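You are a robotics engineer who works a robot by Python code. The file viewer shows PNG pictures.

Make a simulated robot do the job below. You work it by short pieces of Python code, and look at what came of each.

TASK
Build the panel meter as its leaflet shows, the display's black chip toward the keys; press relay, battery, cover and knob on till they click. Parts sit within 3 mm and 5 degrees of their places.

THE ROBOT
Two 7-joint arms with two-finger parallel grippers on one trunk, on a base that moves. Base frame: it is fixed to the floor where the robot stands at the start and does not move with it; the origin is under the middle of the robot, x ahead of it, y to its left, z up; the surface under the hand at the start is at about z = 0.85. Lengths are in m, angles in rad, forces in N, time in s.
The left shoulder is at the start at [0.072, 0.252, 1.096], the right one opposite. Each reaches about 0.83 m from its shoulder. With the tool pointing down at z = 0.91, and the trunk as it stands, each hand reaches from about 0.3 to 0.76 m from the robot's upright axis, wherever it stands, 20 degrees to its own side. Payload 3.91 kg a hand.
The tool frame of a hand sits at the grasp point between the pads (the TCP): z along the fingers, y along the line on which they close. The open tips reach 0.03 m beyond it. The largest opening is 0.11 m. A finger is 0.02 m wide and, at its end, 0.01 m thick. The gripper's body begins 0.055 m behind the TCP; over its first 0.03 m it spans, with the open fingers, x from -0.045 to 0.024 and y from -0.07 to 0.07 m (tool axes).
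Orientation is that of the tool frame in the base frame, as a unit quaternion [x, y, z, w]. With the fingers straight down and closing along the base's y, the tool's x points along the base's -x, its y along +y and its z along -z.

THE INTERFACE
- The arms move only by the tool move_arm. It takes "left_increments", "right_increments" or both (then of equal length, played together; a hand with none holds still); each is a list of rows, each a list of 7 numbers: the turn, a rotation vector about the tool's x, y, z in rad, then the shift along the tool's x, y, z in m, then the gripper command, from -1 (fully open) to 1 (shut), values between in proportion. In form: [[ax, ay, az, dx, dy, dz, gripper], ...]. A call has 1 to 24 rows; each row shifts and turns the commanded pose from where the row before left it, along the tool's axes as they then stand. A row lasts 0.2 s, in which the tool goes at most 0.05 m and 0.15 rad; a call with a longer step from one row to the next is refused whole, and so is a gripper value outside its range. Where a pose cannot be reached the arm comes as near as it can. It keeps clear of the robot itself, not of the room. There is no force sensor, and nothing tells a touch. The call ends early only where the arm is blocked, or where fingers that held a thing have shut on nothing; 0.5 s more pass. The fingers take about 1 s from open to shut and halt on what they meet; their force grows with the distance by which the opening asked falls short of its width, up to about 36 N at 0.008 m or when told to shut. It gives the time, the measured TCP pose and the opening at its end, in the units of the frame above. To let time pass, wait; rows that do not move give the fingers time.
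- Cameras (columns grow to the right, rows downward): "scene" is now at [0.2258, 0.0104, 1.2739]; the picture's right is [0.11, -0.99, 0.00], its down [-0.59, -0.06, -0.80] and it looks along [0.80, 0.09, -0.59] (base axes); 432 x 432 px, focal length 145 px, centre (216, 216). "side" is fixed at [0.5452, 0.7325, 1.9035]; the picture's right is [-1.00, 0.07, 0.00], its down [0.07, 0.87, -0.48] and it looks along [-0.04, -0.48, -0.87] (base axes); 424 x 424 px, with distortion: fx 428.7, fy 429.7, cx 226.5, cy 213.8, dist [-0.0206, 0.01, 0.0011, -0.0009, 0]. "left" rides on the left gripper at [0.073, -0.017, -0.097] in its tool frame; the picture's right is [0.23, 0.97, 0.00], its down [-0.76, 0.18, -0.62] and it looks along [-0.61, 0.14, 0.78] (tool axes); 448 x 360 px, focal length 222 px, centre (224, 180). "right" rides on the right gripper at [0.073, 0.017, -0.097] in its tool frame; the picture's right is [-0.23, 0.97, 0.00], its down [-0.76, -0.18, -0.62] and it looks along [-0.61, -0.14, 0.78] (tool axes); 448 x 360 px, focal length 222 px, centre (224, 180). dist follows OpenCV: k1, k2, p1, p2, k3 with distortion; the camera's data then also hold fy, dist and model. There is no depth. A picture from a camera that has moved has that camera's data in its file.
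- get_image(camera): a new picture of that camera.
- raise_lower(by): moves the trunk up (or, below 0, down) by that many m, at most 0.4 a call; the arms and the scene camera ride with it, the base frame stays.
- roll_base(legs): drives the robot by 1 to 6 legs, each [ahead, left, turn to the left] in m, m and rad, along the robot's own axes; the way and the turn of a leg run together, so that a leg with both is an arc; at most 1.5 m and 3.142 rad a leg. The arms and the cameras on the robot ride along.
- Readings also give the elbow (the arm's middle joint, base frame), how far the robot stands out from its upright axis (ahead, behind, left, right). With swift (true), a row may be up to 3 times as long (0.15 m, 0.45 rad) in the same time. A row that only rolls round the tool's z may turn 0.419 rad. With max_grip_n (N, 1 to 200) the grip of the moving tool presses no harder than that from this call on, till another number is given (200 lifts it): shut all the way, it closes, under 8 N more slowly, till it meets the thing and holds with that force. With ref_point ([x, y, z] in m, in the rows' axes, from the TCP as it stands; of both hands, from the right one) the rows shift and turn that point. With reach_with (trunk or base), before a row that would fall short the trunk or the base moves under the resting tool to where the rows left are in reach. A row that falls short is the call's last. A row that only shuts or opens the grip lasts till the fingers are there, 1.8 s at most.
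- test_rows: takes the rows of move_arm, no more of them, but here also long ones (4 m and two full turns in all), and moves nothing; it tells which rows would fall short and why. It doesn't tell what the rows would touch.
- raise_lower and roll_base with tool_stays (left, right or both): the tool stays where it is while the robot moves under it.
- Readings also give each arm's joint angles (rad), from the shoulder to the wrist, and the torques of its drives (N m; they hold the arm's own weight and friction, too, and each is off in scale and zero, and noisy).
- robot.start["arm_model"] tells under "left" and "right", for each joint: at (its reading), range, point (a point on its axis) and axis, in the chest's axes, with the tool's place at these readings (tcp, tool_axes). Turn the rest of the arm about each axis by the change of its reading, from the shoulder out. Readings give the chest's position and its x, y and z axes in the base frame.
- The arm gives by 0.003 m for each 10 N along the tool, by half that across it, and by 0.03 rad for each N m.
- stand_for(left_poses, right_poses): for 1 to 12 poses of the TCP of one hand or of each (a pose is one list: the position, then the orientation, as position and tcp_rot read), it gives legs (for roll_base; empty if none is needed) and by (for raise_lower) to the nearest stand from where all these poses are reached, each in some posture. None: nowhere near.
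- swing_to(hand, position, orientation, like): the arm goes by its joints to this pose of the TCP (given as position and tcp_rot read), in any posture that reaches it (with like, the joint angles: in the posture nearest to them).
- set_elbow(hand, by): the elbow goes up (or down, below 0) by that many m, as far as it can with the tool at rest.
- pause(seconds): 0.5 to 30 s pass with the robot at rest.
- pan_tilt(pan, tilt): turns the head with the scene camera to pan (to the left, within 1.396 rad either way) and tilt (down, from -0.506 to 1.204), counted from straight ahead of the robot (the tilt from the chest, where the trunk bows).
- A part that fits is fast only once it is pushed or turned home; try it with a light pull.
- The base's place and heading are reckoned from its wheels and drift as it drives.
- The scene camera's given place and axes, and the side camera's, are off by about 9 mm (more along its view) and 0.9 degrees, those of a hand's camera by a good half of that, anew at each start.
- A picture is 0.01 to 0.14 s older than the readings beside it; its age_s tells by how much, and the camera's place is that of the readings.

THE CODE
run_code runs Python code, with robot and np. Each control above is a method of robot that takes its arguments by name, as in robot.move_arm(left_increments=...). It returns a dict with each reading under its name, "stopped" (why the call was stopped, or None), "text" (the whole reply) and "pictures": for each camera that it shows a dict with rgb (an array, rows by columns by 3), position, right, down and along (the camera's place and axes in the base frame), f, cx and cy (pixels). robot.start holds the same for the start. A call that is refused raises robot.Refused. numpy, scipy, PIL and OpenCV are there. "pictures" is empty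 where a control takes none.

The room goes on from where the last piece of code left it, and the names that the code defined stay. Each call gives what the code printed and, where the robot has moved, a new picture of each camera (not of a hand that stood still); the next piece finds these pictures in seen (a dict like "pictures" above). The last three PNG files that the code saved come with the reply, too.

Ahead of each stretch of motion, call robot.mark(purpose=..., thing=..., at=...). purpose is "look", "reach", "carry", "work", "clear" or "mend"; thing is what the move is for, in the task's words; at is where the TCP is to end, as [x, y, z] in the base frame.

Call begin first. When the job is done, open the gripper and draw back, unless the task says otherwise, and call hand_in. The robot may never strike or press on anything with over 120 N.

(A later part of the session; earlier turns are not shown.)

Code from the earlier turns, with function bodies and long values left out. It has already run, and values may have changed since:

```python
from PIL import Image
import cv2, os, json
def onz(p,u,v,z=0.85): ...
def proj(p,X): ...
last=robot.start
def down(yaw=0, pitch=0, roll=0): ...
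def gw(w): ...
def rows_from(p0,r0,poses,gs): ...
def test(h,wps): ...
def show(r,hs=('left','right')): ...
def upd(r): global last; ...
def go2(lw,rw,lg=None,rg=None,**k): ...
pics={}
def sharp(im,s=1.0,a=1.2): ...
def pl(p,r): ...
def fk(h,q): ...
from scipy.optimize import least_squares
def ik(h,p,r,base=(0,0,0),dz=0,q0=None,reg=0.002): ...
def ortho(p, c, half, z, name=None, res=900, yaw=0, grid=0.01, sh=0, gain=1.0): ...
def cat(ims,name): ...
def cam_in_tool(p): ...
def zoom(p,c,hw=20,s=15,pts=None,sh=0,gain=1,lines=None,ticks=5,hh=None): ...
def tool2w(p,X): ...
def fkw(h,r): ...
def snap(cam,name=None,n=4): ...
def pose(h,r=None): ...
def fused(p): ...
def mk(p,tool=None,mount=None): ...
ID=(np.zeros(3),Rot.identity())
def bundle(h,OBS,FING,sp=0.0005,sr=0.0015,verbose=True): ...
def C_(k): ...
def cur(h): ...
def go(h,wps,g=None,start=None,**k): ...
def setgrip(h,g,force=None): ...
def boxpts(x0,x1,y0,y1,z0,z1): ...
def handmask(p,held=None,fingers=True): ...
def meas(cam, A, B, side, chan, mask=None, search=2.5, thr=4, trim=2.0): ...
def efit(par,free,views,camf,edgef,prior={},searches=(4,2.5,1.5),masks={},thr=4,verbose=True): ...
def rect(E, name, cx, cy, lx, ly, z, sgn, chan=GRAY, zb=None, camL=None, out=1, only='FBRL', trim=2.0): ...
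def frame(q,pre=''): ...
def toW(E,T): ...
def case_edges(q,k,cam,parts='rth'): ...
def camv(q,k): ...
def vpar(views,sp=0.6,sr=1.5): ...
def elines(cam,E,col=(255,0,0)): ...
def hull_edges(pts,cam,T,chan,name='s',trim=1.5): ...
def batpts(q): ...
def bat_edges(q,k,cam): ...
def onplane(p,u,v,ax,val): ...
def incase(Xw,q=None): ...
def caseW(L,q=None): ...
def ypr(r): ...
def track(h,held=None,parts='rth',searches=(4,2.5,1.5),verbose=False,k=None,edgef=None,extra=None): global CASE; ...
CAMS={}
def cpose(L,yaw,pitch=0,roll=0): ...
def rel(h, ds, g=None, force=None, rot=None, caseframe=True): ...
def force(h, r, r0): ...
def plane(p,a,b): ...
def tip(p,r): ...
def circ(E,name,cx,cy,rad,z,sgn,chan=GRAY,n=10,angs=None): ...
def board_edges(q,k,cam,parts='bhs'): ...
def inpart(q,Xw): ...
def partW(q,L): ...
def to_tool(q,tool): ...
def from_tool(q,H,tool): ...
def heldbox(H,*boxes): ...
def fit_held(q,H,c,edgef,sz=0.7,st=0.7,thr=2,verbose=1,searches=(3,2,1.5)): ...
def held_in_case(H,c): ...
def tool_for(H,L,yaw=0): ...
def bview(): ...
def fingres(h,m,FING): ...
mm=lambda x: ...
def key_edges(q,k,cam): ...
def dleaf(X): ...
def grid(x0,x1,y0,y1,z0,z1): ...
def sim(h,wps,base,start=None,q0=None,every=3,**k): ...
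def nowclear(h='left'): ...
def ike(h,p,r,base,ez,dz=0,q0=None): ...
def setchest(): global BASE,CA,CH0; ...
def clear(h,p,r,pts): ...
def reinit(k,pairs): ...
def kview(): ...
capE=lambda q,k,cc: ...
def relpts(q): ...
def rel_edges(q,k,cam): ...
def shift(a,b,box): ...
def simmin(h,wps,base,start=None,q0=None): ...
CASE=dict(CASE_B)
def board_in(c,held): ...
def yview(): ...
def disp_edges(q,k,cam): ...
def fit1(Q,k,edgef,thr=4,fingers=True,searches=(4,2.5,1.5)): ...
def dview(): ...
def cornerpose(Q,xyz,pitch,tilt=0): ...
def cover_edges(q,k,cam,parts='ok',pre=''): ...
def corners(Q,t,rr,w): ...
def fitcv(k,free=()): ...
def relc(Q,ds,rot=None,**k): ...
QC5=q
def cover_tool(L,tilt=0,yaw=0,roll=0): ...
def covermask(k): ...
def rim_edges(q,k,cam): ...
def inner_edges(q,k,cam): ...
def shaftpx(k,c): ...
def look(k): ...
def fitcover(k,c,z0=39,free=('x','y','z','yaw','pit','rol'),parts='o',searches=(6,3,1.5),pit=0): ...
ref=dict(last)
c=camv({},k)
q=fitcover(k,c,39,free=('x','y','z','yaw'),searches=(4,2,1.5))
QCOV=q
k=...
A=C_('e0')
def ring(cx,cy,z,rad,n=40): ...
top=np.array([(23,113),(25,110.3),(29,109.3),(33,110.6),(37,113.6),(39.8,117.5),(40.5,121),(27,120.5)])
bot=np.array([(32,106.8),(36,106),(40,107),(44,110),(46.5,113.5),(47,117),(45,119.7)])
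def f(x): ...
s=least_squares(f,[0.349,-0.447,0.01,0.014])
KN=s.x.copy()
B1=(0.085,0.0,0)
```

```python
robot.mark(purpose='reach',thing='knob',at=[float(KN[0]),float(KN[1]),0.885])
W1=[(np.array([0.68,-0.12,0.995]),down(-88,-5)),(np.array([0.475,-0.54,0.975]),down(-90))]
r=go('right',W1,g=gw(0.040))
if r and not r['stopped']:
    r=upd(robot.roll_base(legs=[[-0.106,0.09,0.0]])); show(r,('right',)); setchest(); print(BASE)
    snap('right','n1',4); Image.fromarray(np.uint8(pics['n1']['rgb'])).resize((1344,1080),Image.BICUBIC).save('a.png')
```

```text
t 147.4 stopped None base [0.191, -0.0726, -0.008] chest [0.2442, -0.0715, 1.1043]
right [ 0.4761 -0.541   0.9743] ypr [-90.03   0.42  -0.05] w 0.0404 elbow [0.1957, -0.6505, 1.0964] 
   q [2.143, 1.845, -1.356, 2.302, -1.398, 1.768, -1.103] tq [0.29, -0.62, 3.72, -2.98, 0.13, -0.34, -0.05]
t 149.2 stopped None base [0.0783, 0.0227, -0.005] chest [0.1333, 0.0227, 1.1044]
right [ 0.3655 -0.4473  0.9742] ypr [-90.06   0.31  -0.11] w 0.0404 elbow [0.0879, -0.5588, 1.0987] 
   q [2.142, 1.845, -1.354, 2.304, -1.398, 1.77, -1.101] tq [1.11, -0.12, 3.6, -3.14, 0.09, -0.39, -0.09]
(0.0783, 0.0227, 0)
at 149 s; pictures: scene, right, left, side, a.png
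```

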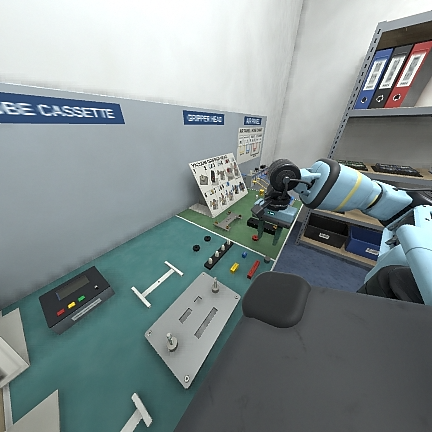

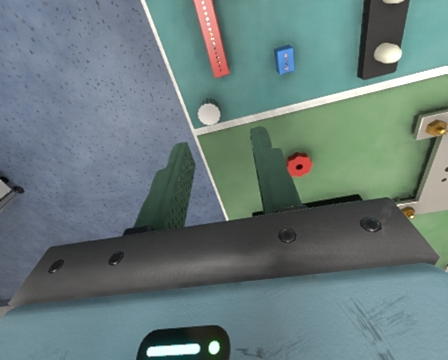

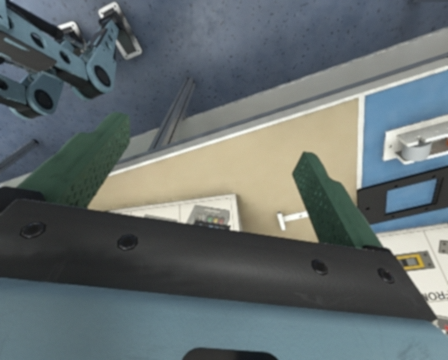

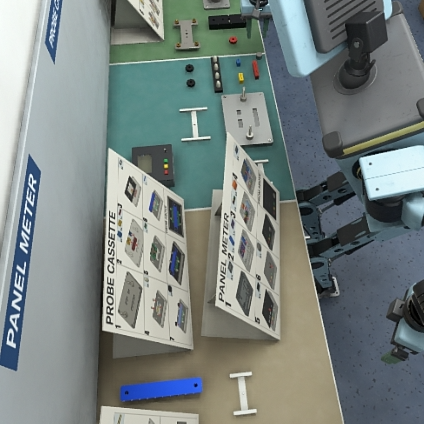

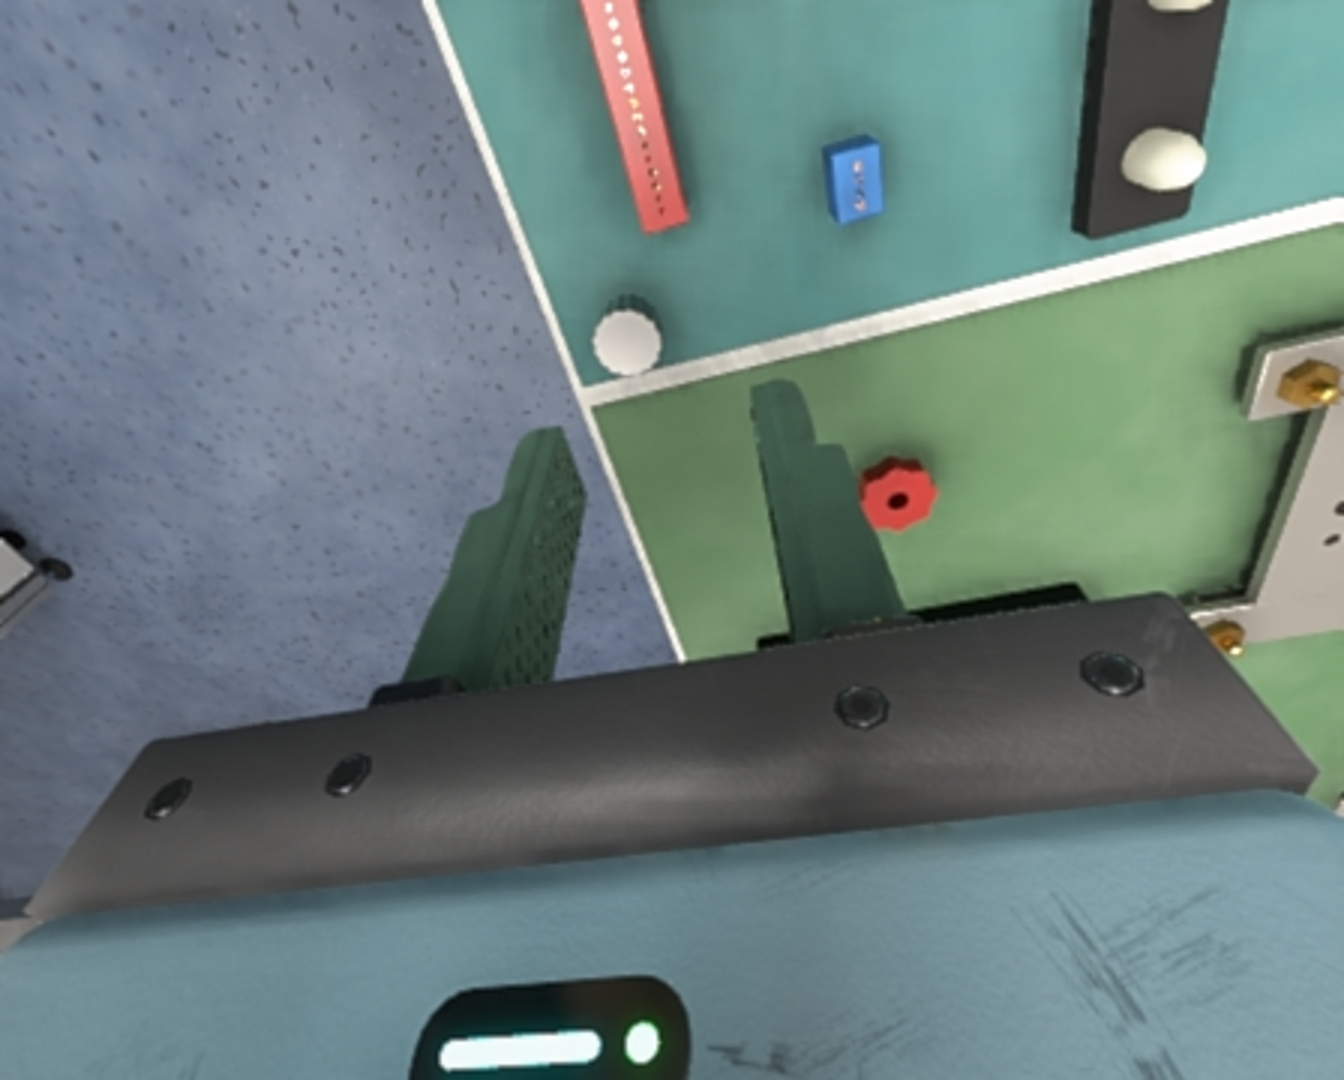

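```python
def knob_edges(q,k,cam,bottom=True,chan=(1,0,0),sgn=1):
    T=frame(q); cl=T[1].T@(cam['position']-T[0])*1000; E={}
    circ(E,'t',0,0,q['r'],q['h'],sgn,chan,n=36)
    if bottom:
        a0=np.arctan2(cl[1],cl[0]); circ(E,'b',0,0,q['r'],0,-1,(0,1,0),angs=a0+np.radians(np.linspace(-65,65,14)))
    return toW(E,T)
k='n1'; c=camv({},k); X=onz(c,209,114,0.866)*1000
NQ=dict(x=X[0],y=X[1],z=850.9,yaw=0,r=11,h=15)
NQ=efit(NQ,['x','y','r','h'],[k],lambda q,k:c,knob_edges,{},searches=(3,2,1.5),thr=2)
zoom(pics[k],(209,112),24,18,lines=elines(c,knob_edges(NQ,k,c))).save('a.png')
print('red bar',[(onz(c,u/3,v/3,0.863)*1000).round(0) for u,v in((646,234),(690,220))])
```

```text
x=350.82(0.11) y=-451.94(0.19) r=10.79(0.09) h=14.87(0.56) | n 50 medres px 0.10
red bar [array([ 365., -422.,  863.]), array([ 378., -421.,  863.])]
at 149 s; pictures: a.png
```

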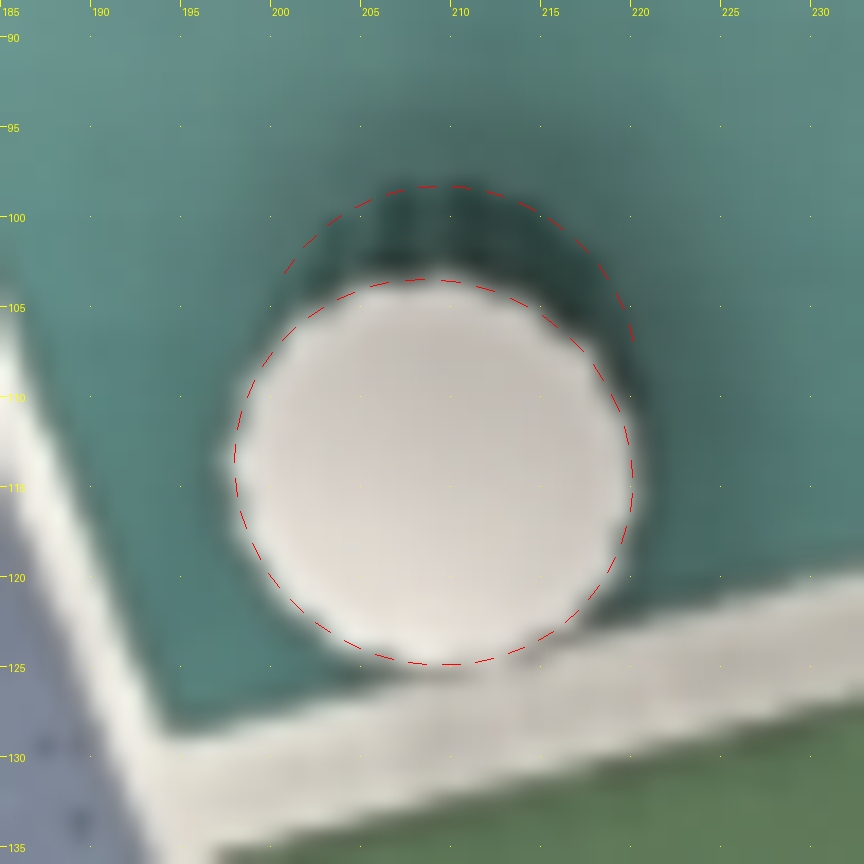

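```python
X=np.array([NQ['x'],NQ['y'],0])/1000
r=go('right',[tip(X+[0,0,0.885],down(-90)),tip(X+[0,0,0.8555],down(-90))],v=0.03)
def fitknob(k,free=('x','y','r','h')):
    snap('right',k,4); c=camv({},k)
    q=efit(NQ,list(free),[k],lambda q,k:c,knob_edges,{},searches=(4,2,1.5),thr=2,masks={k:handmask(pics[k])})
    t,rr=c['tcp']; print('tip in knob',inpart(q,t+rr.apply([0,0,0.03])).round(2),ypr(rr).round(2))
    zoom(pics[k],(222,160),50,9,lines=elines(c,knob_edges(q,k,c))).save('a.png'); return q,c
q,c=fitknob('n2')
```

```text
t 151.1 stopped None base [0.078, 0.0229, -0.005] chest [0.1339, 0.0212, 1.1052]
right [ 0.3527 -0.453   0.8862] ypr [-90.02  -0.01  -0.  ] w 0.0404 elbow [0.0625, -0.5539, 1.1017] 
   q [2.03, 1.92, -1.592, 2.354, -1.614, 1.496, -1.141] tq [0.3, 0.62, 3.53, -2.28, 0.18, -0.33, -0.07]
x=350.74(0.08) y=-451.99(0.14) r=10.80(0.06) h=15.39(0.27) | n 47 medres px 0.12
tip in knob [ 1.92 -0.76  5.03] [-90.01  -0.05   0.01]
at 151 s; pictures: scene, right, side, a.png
```

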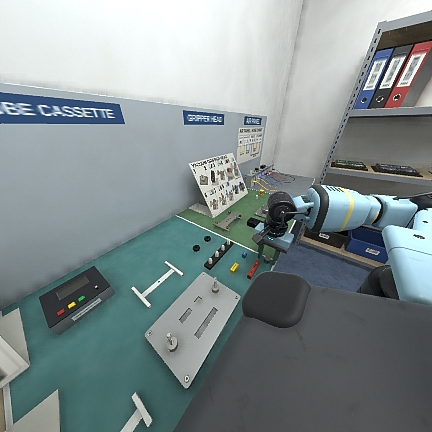

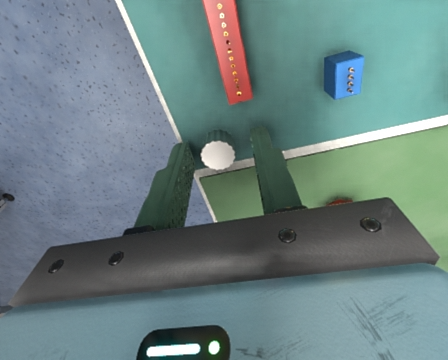

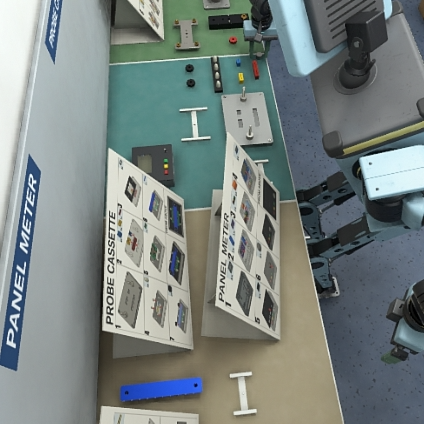

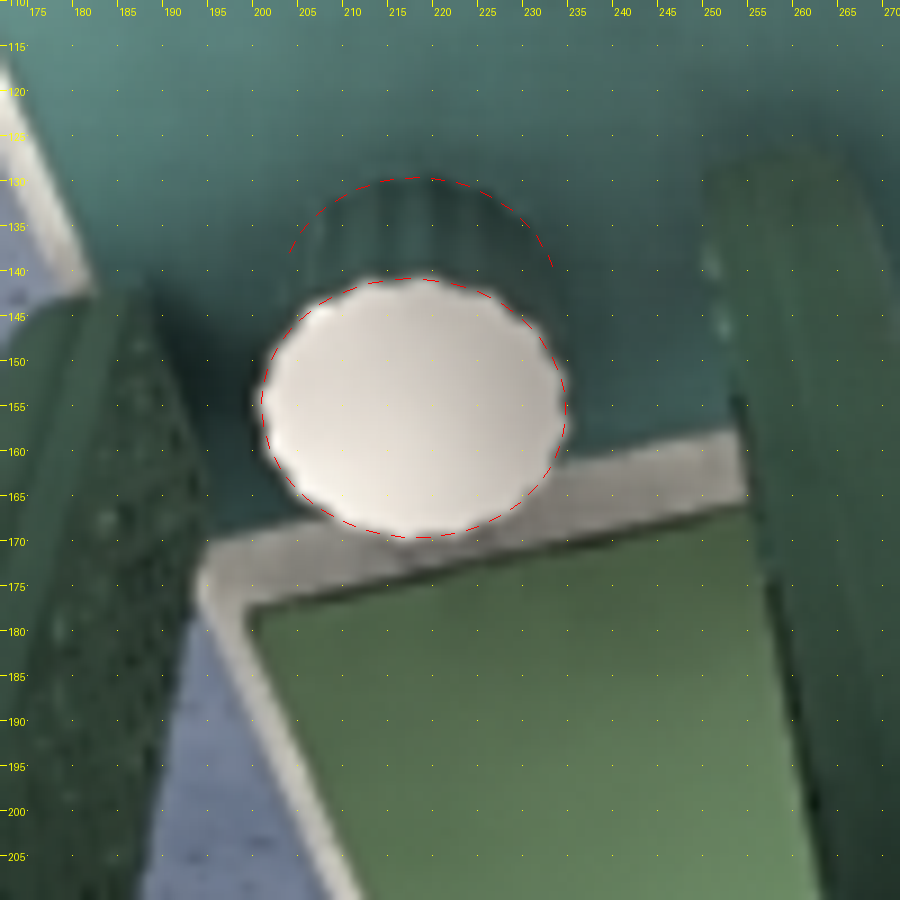

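```python
NQ=q; NQ['h']=15.2
r=setgrip('right',1,force=200)
NQ['x']+=1.9
q,c=fitknob('n3')
q,c=fitknob('n3b',free=('x','y','r'))
HN=to_tool(q,c['tcp']); QN=q; print(HN[0]*1000)
zoom(pics['n3b'],(221,150),30,14,gain=2.2,lines=elines(c,knob_edges(q,k,c))).save('b.png')
```

```text
t 151.9 stopped None base [0.078, 0.0229, -0.005] chest [0.1339, 0.0212, 1.1052]
right [ 0.3528 -0.4531  0.8862] ypr [-90.05  -0.02  -0.  ] w 0.0198 elbow [0.0625, -0.5539, 1.1017] 
   q [2.03, 1.92, -1.592, 2.353, -1.614, 1.496, -1.141] tq [-0.2, 1.13, 3.52, -1.68, 0.08, -0.42, -0.07]
x=353.00(0.19) y=-451.98(0.18) r=10.69(0.11) h=15.65(0.31) | n 23 medres px 0.16
tip in knob [-0.27 -0.87  5.1 ] [-90.03  -0.05   0.  ]
x=353.00(0.20) y=-452.22(0.10) r=10.79(0.09) | n 23 medres px 0.21
tip in knob [-0.27 -0.64  5.1 ] [-90.03  -0.05   0.  ]
[ 0.6398  0.2701 35.0969]
at 152 s; pictures: scene, right, side, a.png, b.png
```

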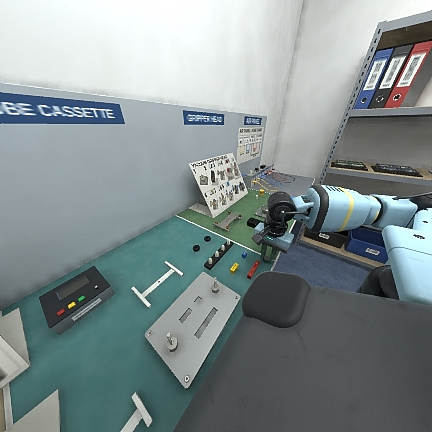

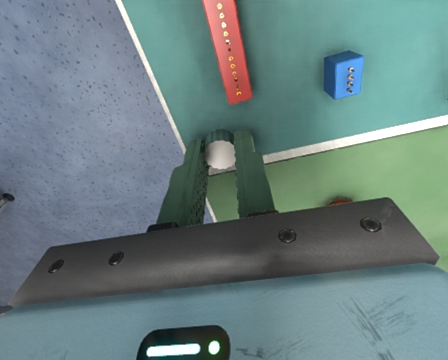

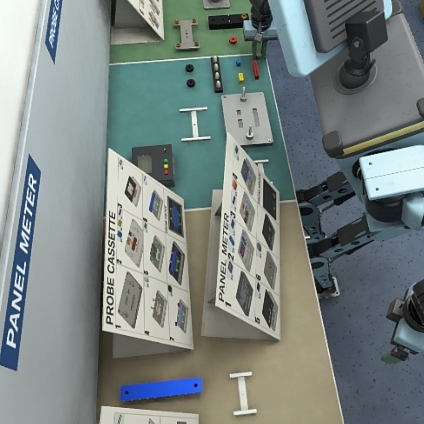

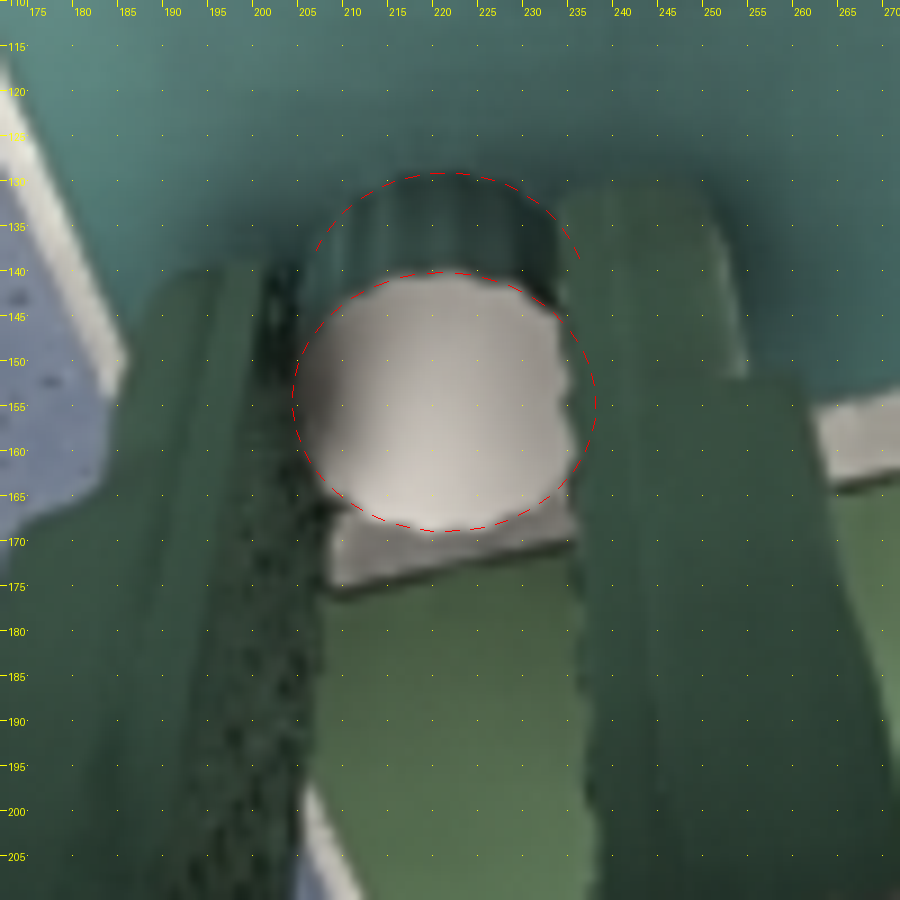

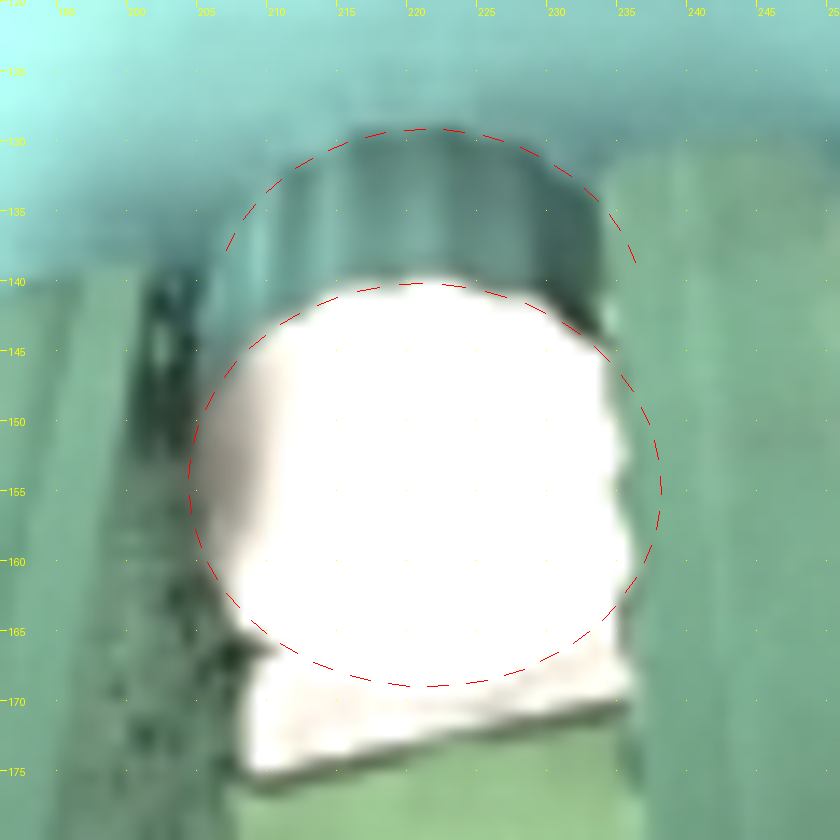

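```python
NB=np.array([0.7,0.15,35.1])/1000
def knob_tool(L,yaw=-55):
    R_=down(yaw); return caseW(L)-R_.apply(NB),R_
robot.mark(purpose='carry',thing='knob',at=[float(v) for v in knob_tool([-39,-38,40])[0]])
p,rr=cur('right')
W=[(p+[0.003,0,0.045],rr),(p+[0.05,0.05,0.095],down(-85)),knob_tool([-60,-68,95],-58),knob_tool([-39,-38,68])]
simmin('right',W,BASE)
r=go('right',W)
k='n4'; snap('right',k,4); c=camv({},k)
q=dict(QCOV)
zoom(pics[k],(250,125),130,5,hh=120,lines=elines(c,cover_edges(q,0,c,'okws'),(255,0,255)),gain=1.2).save('a.png')
```

```text
{'upper': 282, 'fore': 155, 'wrist': 122, 'neck': 121, 'body': 87, 'cam': 90} err 0.0 [ 2.14  0.21 -1.48  1.18 -1.57  1.68 -1.21] [ 0.48 -0.27  1.11]
t 155.4 stopped None base [0.078, 0.0229, -0.005] chest [0.1342, 0.0226, 1.105]
right [ 0.6766 -0.0345  0.9526] ypr [-54.74   0.12  -0.05] w 0.0198 elbow [0.4822, -0.2709, 1.1105] 
   q [2.129, 0.208, -1.468, 1.189, -1.58, 1.684, -1.211] tq [17.61, 0.74, 4.54, -1.91, 0.07, -0.48, -0.01]
at 155 s; pictures: scene, right, side, a.png
```

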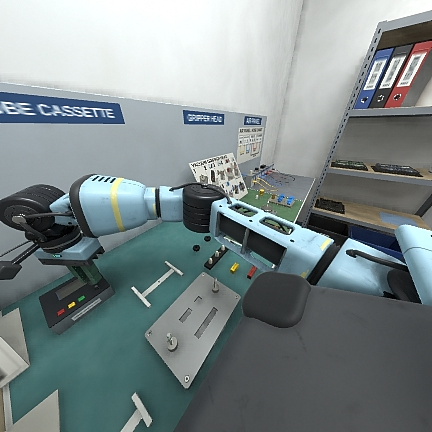

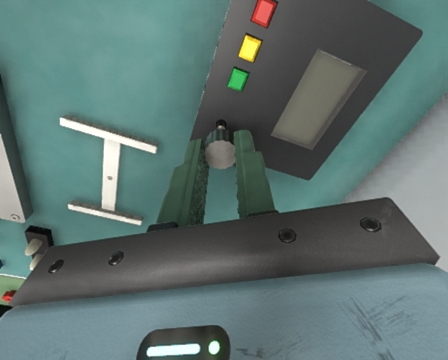

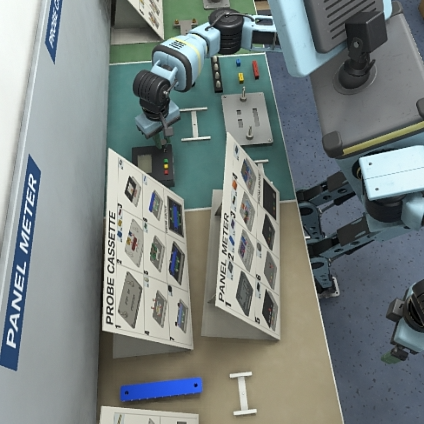

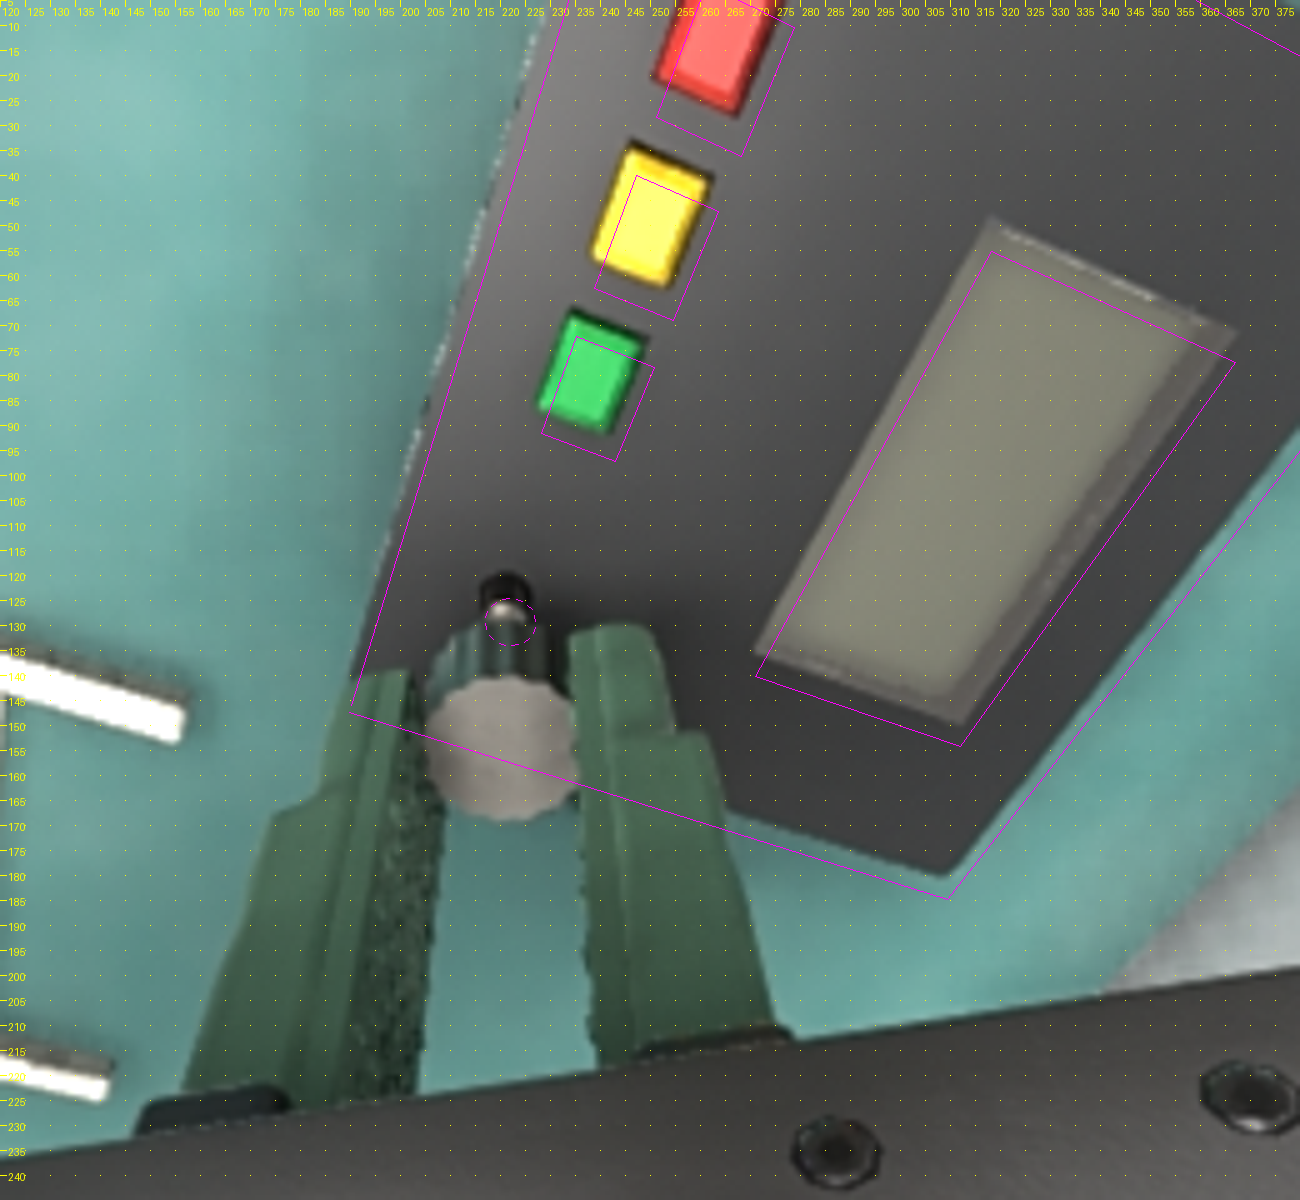

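```python
def shut_edges(q,k,cam):
    T=frame(q); cl=T[1].T@(cam['position']-T[0])*1000; E={}
    rect(E,'o',0,0,118.1,126.05,39,-1,(-1,1,0),zb=0,camL=cl,trim=6)
    rect(E,'w',q['wx'],q['wy'],q['wlx'],q['wly'],39,1,trim=3)
    circ(E,'s',-39,-38,4.03,39,-1,angs=np.arctan2(cl[1]+38,cl[0]+39)+np.radians(np.linspace(-80,80,9)))
    return toW(E,T)
# window size from the close view on the bench
q=dict(QC5); c5=camv(QC5,'c5'); c6=mk(pics['c6'],c5['tcp'])
def wedges(q,k,cam):
    E={}; rect(E,'w',q['wx'],q['wy'],q['wlx'],q['wly'],0,1,(-1,1,0),trim=3); return toW(E,frame(q))
q=efit(q,['wx','wy','wlx','wly'],['c6'],lambda q,k:c6,wedges,{},searches=(2,1.5),thr=1.5)
CASE.update({n:q[n] for n in('wx','wy','wlx','wly')})
HNB=[boxpts(-.012,.013,-.012,.012,0.019,0.036)]
d=onz(c,221.2,124,caseW([0,0,39])[2])-caseW([-39,-38,39]); print(d); CASE['x']+=d[0]*1000; CASE['y']+=d[1]*1000
def trk(k,new=True):
    global CASE
    if new: snap('right',k,4)
    pr=vpar([k],1.0,2.5); q=dict(CASE); q.update({n:0 for n in pr}); M=handmask(pics[k]); 
    cv2.fillConvexPoly(M,cv2.convexHull(np.round(proj(mk(pics[k],ID),np.r_[ring(NB[0],NB[1],0.019,0.0125),ring(NB[0],NB[1],0.0355,0.0125)])-0.5).astype(np.int32)),1)
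    q=efit(q,['x','y','yaw',k+'_z',k+'_a',k+'_b'],[k],camv,shut_edges,pr,searches=(3,2,1.5),masks={k:M},thr=2,verbose=2)
    CASE.update({n:q[n] for n in('x','y','yaw')}); c=camv(q,k); CAMS[k]=(c,dict(CASE)); t,rr=c['tcp']
    L=incase(t+rr.apply(NB)); print('knob bottom minus shaft',(L-[-39,-38,0]).round(2),ypr(rr).round(2))
    zoom(pics[k],(290,105),140,5,hh=105,lines=elines(c,shut_edges(CASE,0,c),(255,0,255))+[proj(c,ring(*caseW([-39,-38,48]),0.003))],gain=1.2).save('a.png')
    return c,L
c,L=trk('n4',False)
zoom(pics['n4'],(221,140),30,14,gain=2,lines=[proj(c,ring(*caseW([-39,-38,48]),0.003)),proj(c,ring(*caseW([-39,-38,39]),0.004))]+[(proj(mk(pics['n4'],ID),ring(NB[0],NB[1],z,0.0108)),(0,255,0)) for z in(0.0351,0.0198)]).save('b.png')
```

```text
wx=22.03(0.03) wy=-0.01(0.04) wlx=39.45(0.06) wly=65.04(0.08) | n 145 medres px 0.09
[-0.0026  0.0041  0.    ]
n4:oF n67 0.00; n4:oB n89 0.00; n4:oR n14 0.20; n4:oL n32 0.10; n4:wF n46 0.11; n4:wB n45 0.30; n4:wR n19 0.60; n4:wL n25 0.40; n4:s0 n1 -0.30; n4:s1 n1 -0.20; n4:s2 n1 -0.10; n4:s3 n1 0.09; n4:s4 n1 0.09; n4:s5 n1 0.29; n4:s6 n1 0.19; n4:s7 n1 -0.21; n4:s8 n1 -0.11; 
x=712.25(0.13) y=7.10(0.14) yaw=2.33(0.05) n4_z=1.00(0.11) n4_a=1.27(1.61) n4_b=6.52(1.35) | n 349 medres px 0.11
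knob bottom minus shaft [ 1.36 -0.89 68.09] [-54.75   0.41  -0.27]
at 155 s; pictures: a.png, b.png
```

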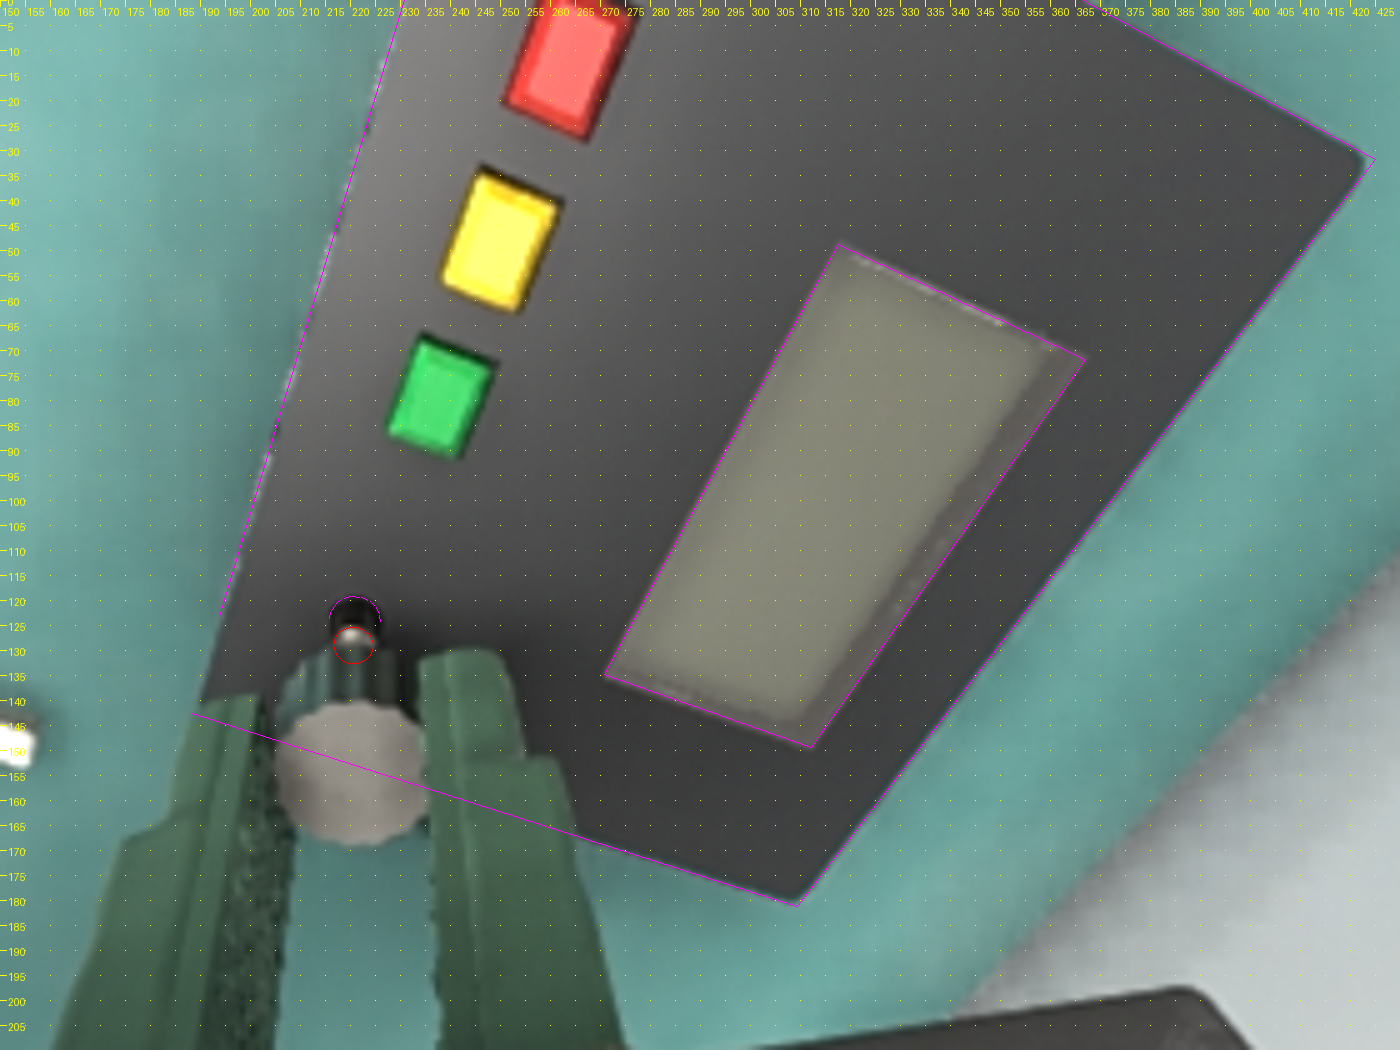

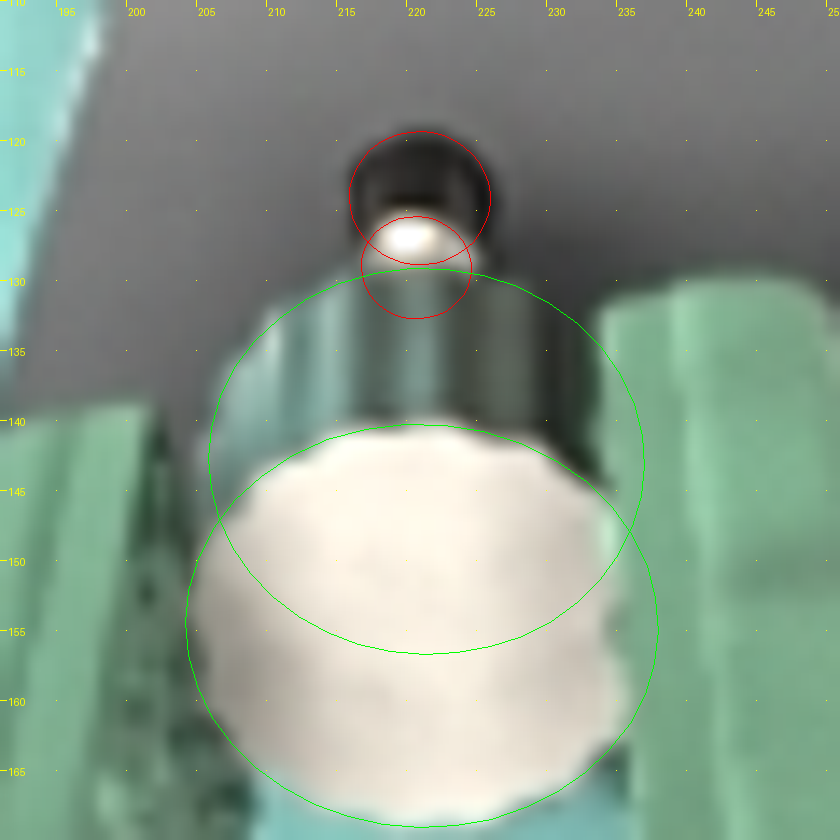

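```python
r=rel('right',[[-1.2,0.8,-6],[0,0,-8],[0,0,-3.3]])
c,L=trk('n5')
se0=shut_edges
def shut_edges(q,k,cam):
    E=se0(q,k,cam); E.pop('oF'); return E
c,L=trk('n4',False)
c,L=trk('n5',False)
```

```text
t 156.4 stopped None base [0.078, 0.0229, -0.005] chest [0.1341, 0.0226, 1.105]
right [ 0.6759 -0.035   0.9375] ypr [-54.84   0.16   0.05] w 0.0198 elbow [0.4808, -0.274, 1.1001] 
   q [2.105, 0.215, -1.478, 1.203, -1.595, 1.66, -1.204] tq [17.73, 0.3, 4.17, -2.23, 0.13, -0.37, -0.14]
n5:oF n72 0.00; n5:oB n97 0.10; n5:oR n16 0.20; n5:oL n35 0.11; n5:wF n50 0.10; n5:wB n49 0.20; n5:wR n21 0.70; n5:wL n27 0.29; 
x=712.53(0.09) y=6.44(0.12) yaw=2.26(0.06) n5_z=0.18(0.11) n5_a=1.97(1.47) n5_b=7.03(1.20) | n 370 medres px 0.11
knob bottom minus shaft [ 0.2  -1.08 51.86] [-54.82   0.47  -0.23]
n4:oB n89 0.00; n4:oR n14 0.40; n4:oL n32 0.10; n4:wF n47 0.20; n4:wB n45 0.30; n4:wR n19 0.50; n4:wL n25 0.41; n4:s0 n1 -0.50; n4:s1 n1 -0.31; n4:s2 n1 -0.21; n4:s3 n1 -0.01; n4:s4 n1 0.09; n4:s5 n1 0.29; n4:s6 n1 0.19; n4:s7 n1 -0.10; n4:s8 n1 0.10; 
x=712.35(0.13) y=7.23(0.18) yaw=2.24(0.07) n4_z=0.54(0.27) n4_a=2.67(1.96) n4_b=3.42(2.14) | n 283 medres px 0.20
knob bottom minus shaft [ 1.43 -1.03 67.62] [-54.75   0.38  -0.08]
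n5:oB n97 -0.00; n5:oR n16 0.40; n5:oL n35 0.10; n5:wF n50 0.10; n5:wB n49 0.20; n5:wR n21 0.50; n5:wL n27 0.30; 
x=712.56(0.09) y=6.51(0.14) yaw=2.18(0.07) n5_z=-0.39(0.26) n5_a=3.06(1.75) n5_b=3.18(2.05) | n 298 medres px 0.11
knob bottom minus shaft [ 0.36 -1.17 51.29] [-54.82   0.4   -0.01]
at 156 s; pictures: scene, right, side, a.png
```

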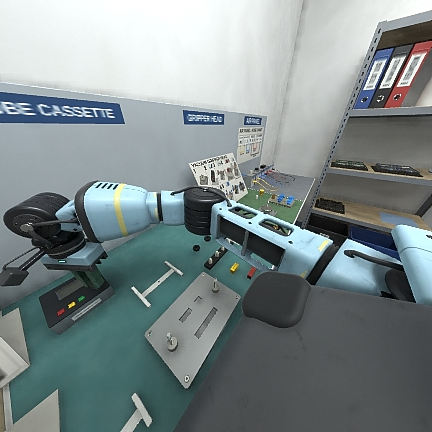

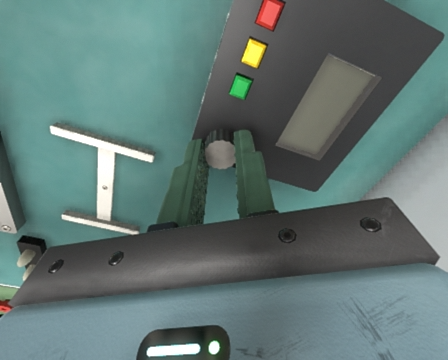

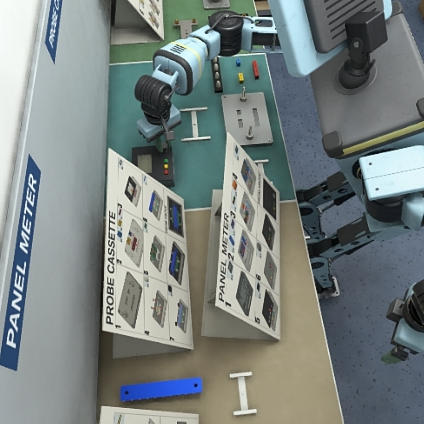

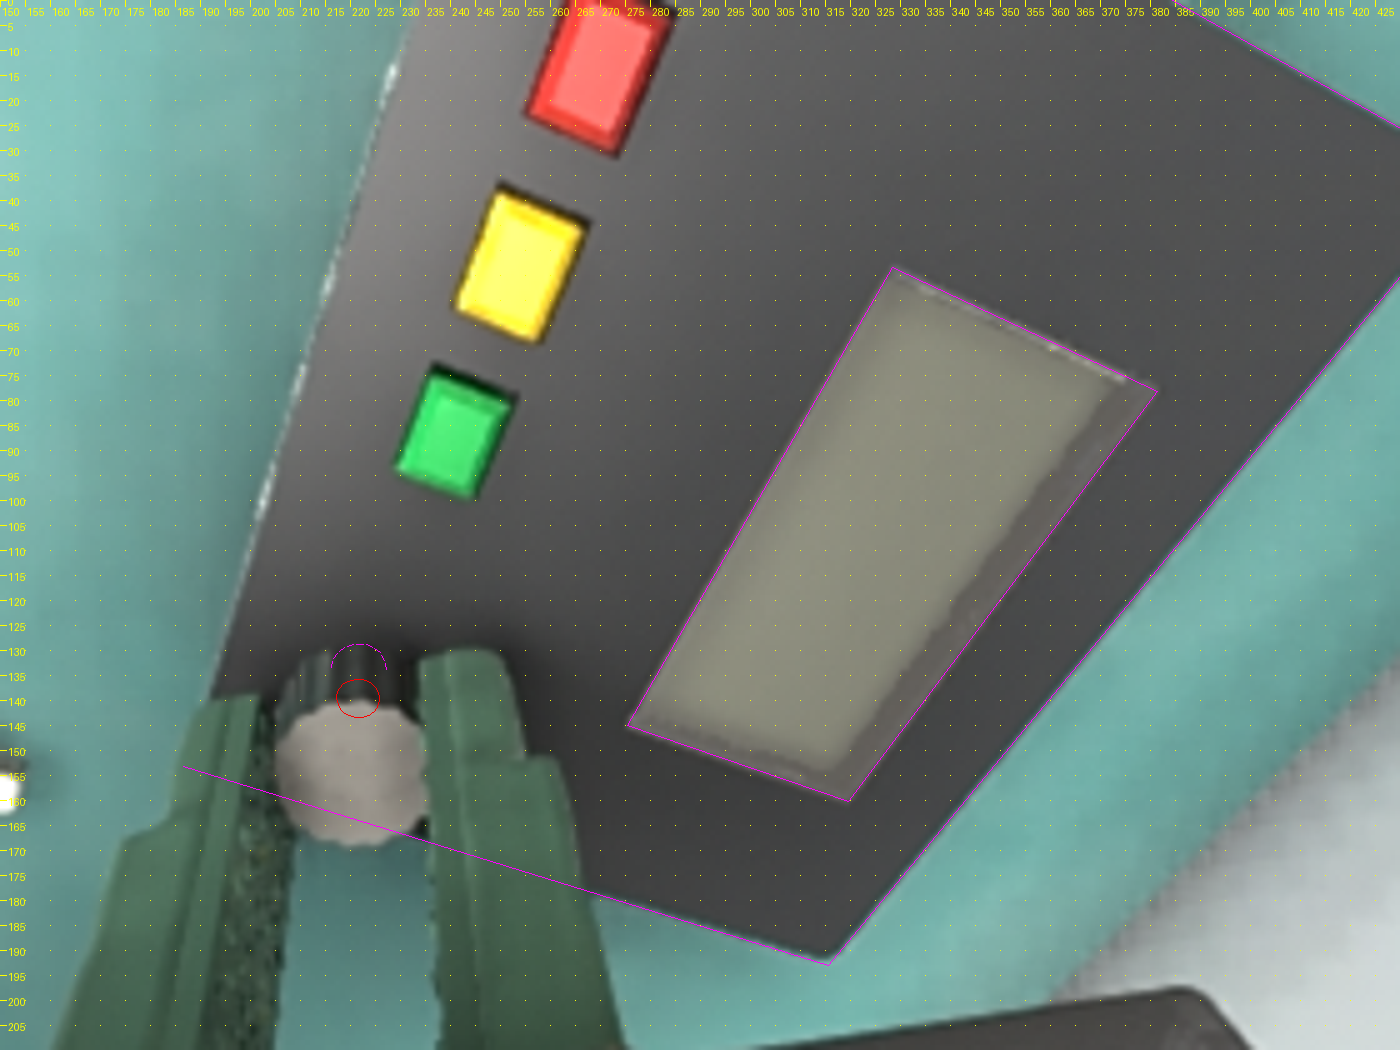

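```python
r=rel('right',[[-0.25,1.0,-2.0]])
c,L=trk('n6'); ref=dict(last)
```

```text
t 157.1 stopped None base [0.078, 0.0229, -0.005] chest [0.1342, 0.0227, 1.105]
right [ 0.6754 -0.0333  0.9345] ypr [-54.79   0.15  -0.01] w 0.0198 elbow [0.4802, -0.2699, 1.1031] 
   q [2.101, 0.211, -1.48, 1.201, -1.597, 1.656, -1.204] tq [18.33, 0.85, 4.35, -1.7, 0.16, -0.31, -0.03]
n6:oB n97 -0.00; n6:oR n16 0.48; n6:oL n39 0.11; n6:wF n50 0.10; n6:wB n49 0.30; n6:wR n21 0.51; n6:wL n27 0.41; 
x=712.12(0.09) y=6.76(0.14) yaw=2.20(0.07) n6_z=0.51(0.27) n6_a=2.75(1.73) n6_b=3.78(2.09) | n 302 medres px 0.19
knob bottom minus shaft [ 0.43  0.24 49.1 ] [-54.76   0.42  -0.08]
at 157 s; pictures: scene, side, a.png
```

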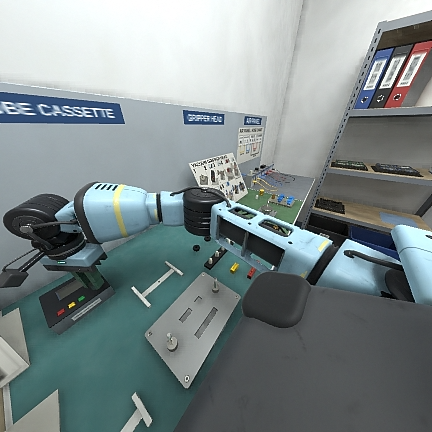

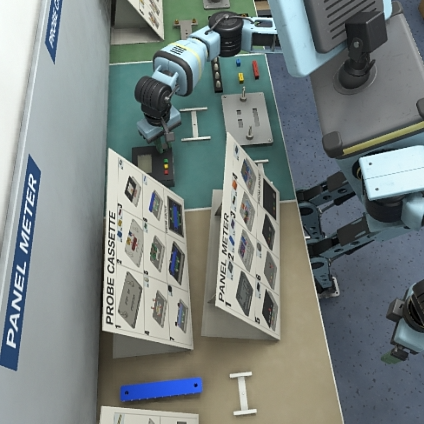

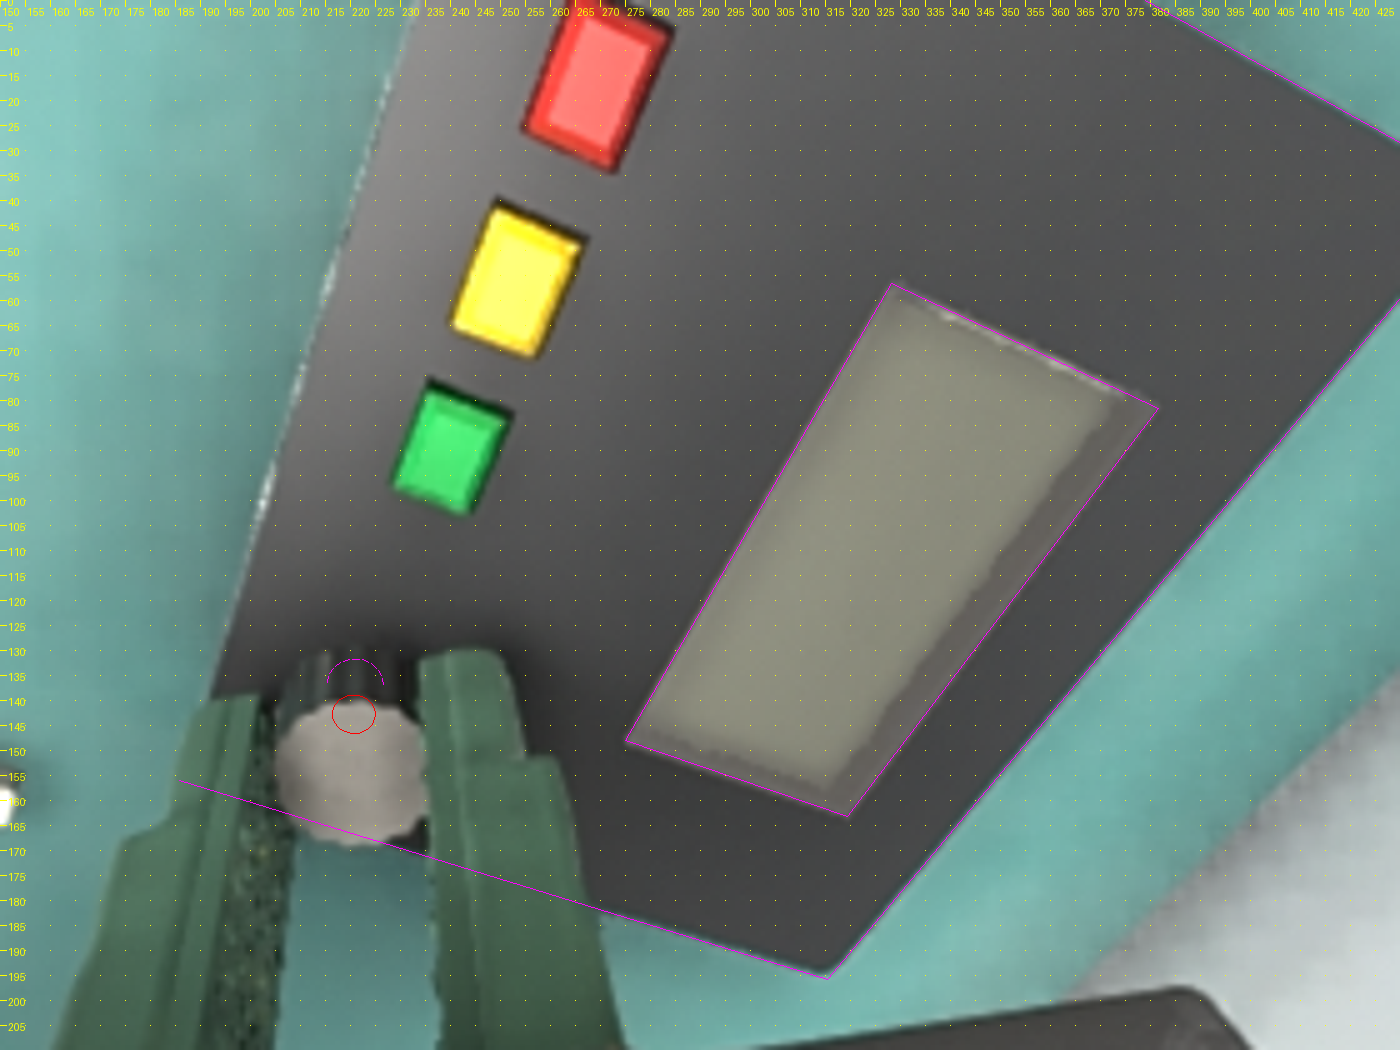

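```python
r=rel('right',[[-0.3,-0.2,-1.0],[0,0,-2.5],[0,0,-2.5]])
c,L=trk('n7'); print('force',force('right',last,ref)); print(shift(pics['n6'],pics['n7'],(208,134,232,150)))
```

```text
t 157.8 stopped None base [0.078, 0.0229, -0.005] chest [0.1343, 0.0228, 1.105]
right [ 0.6745 -0.0335  0.9296] ypr [-54.83   0.17   0.04] w 0.0198 elbow [0.4793, -0.2765, 1.0965] 
   q [2.093, 0.216, -1.484, 1.21, -1.602, 1.648, -1.199] tq [16.28, 0.77, 3.81, -1.64, 0.33, 0.07, -0.04]
n7:oB n97 -0.00; n7:oR n20 0.40; n7:oL n36 0.10; n7:wF n52 0.10; n7:wB n50 0.30; n7:wR n21 0.60; n7:wL n28 0.41; 
x=711.86(0.08) y=6.27(0.11) yaw=2.20(0.07) n7_z=0.59(0.21) n7_a=1.44(1.52) n7_b=4.82(1.72) | n 307 medres px 0.10
knob bottom minus shaft [-0.17  0.08 44.23] [-54.84   0.41  -0.12]
force [1.6366 0.7547 2.3388]
[ 0.0837 -0.0078]
at 158 s; pictures: scene, right, side, a.png
```

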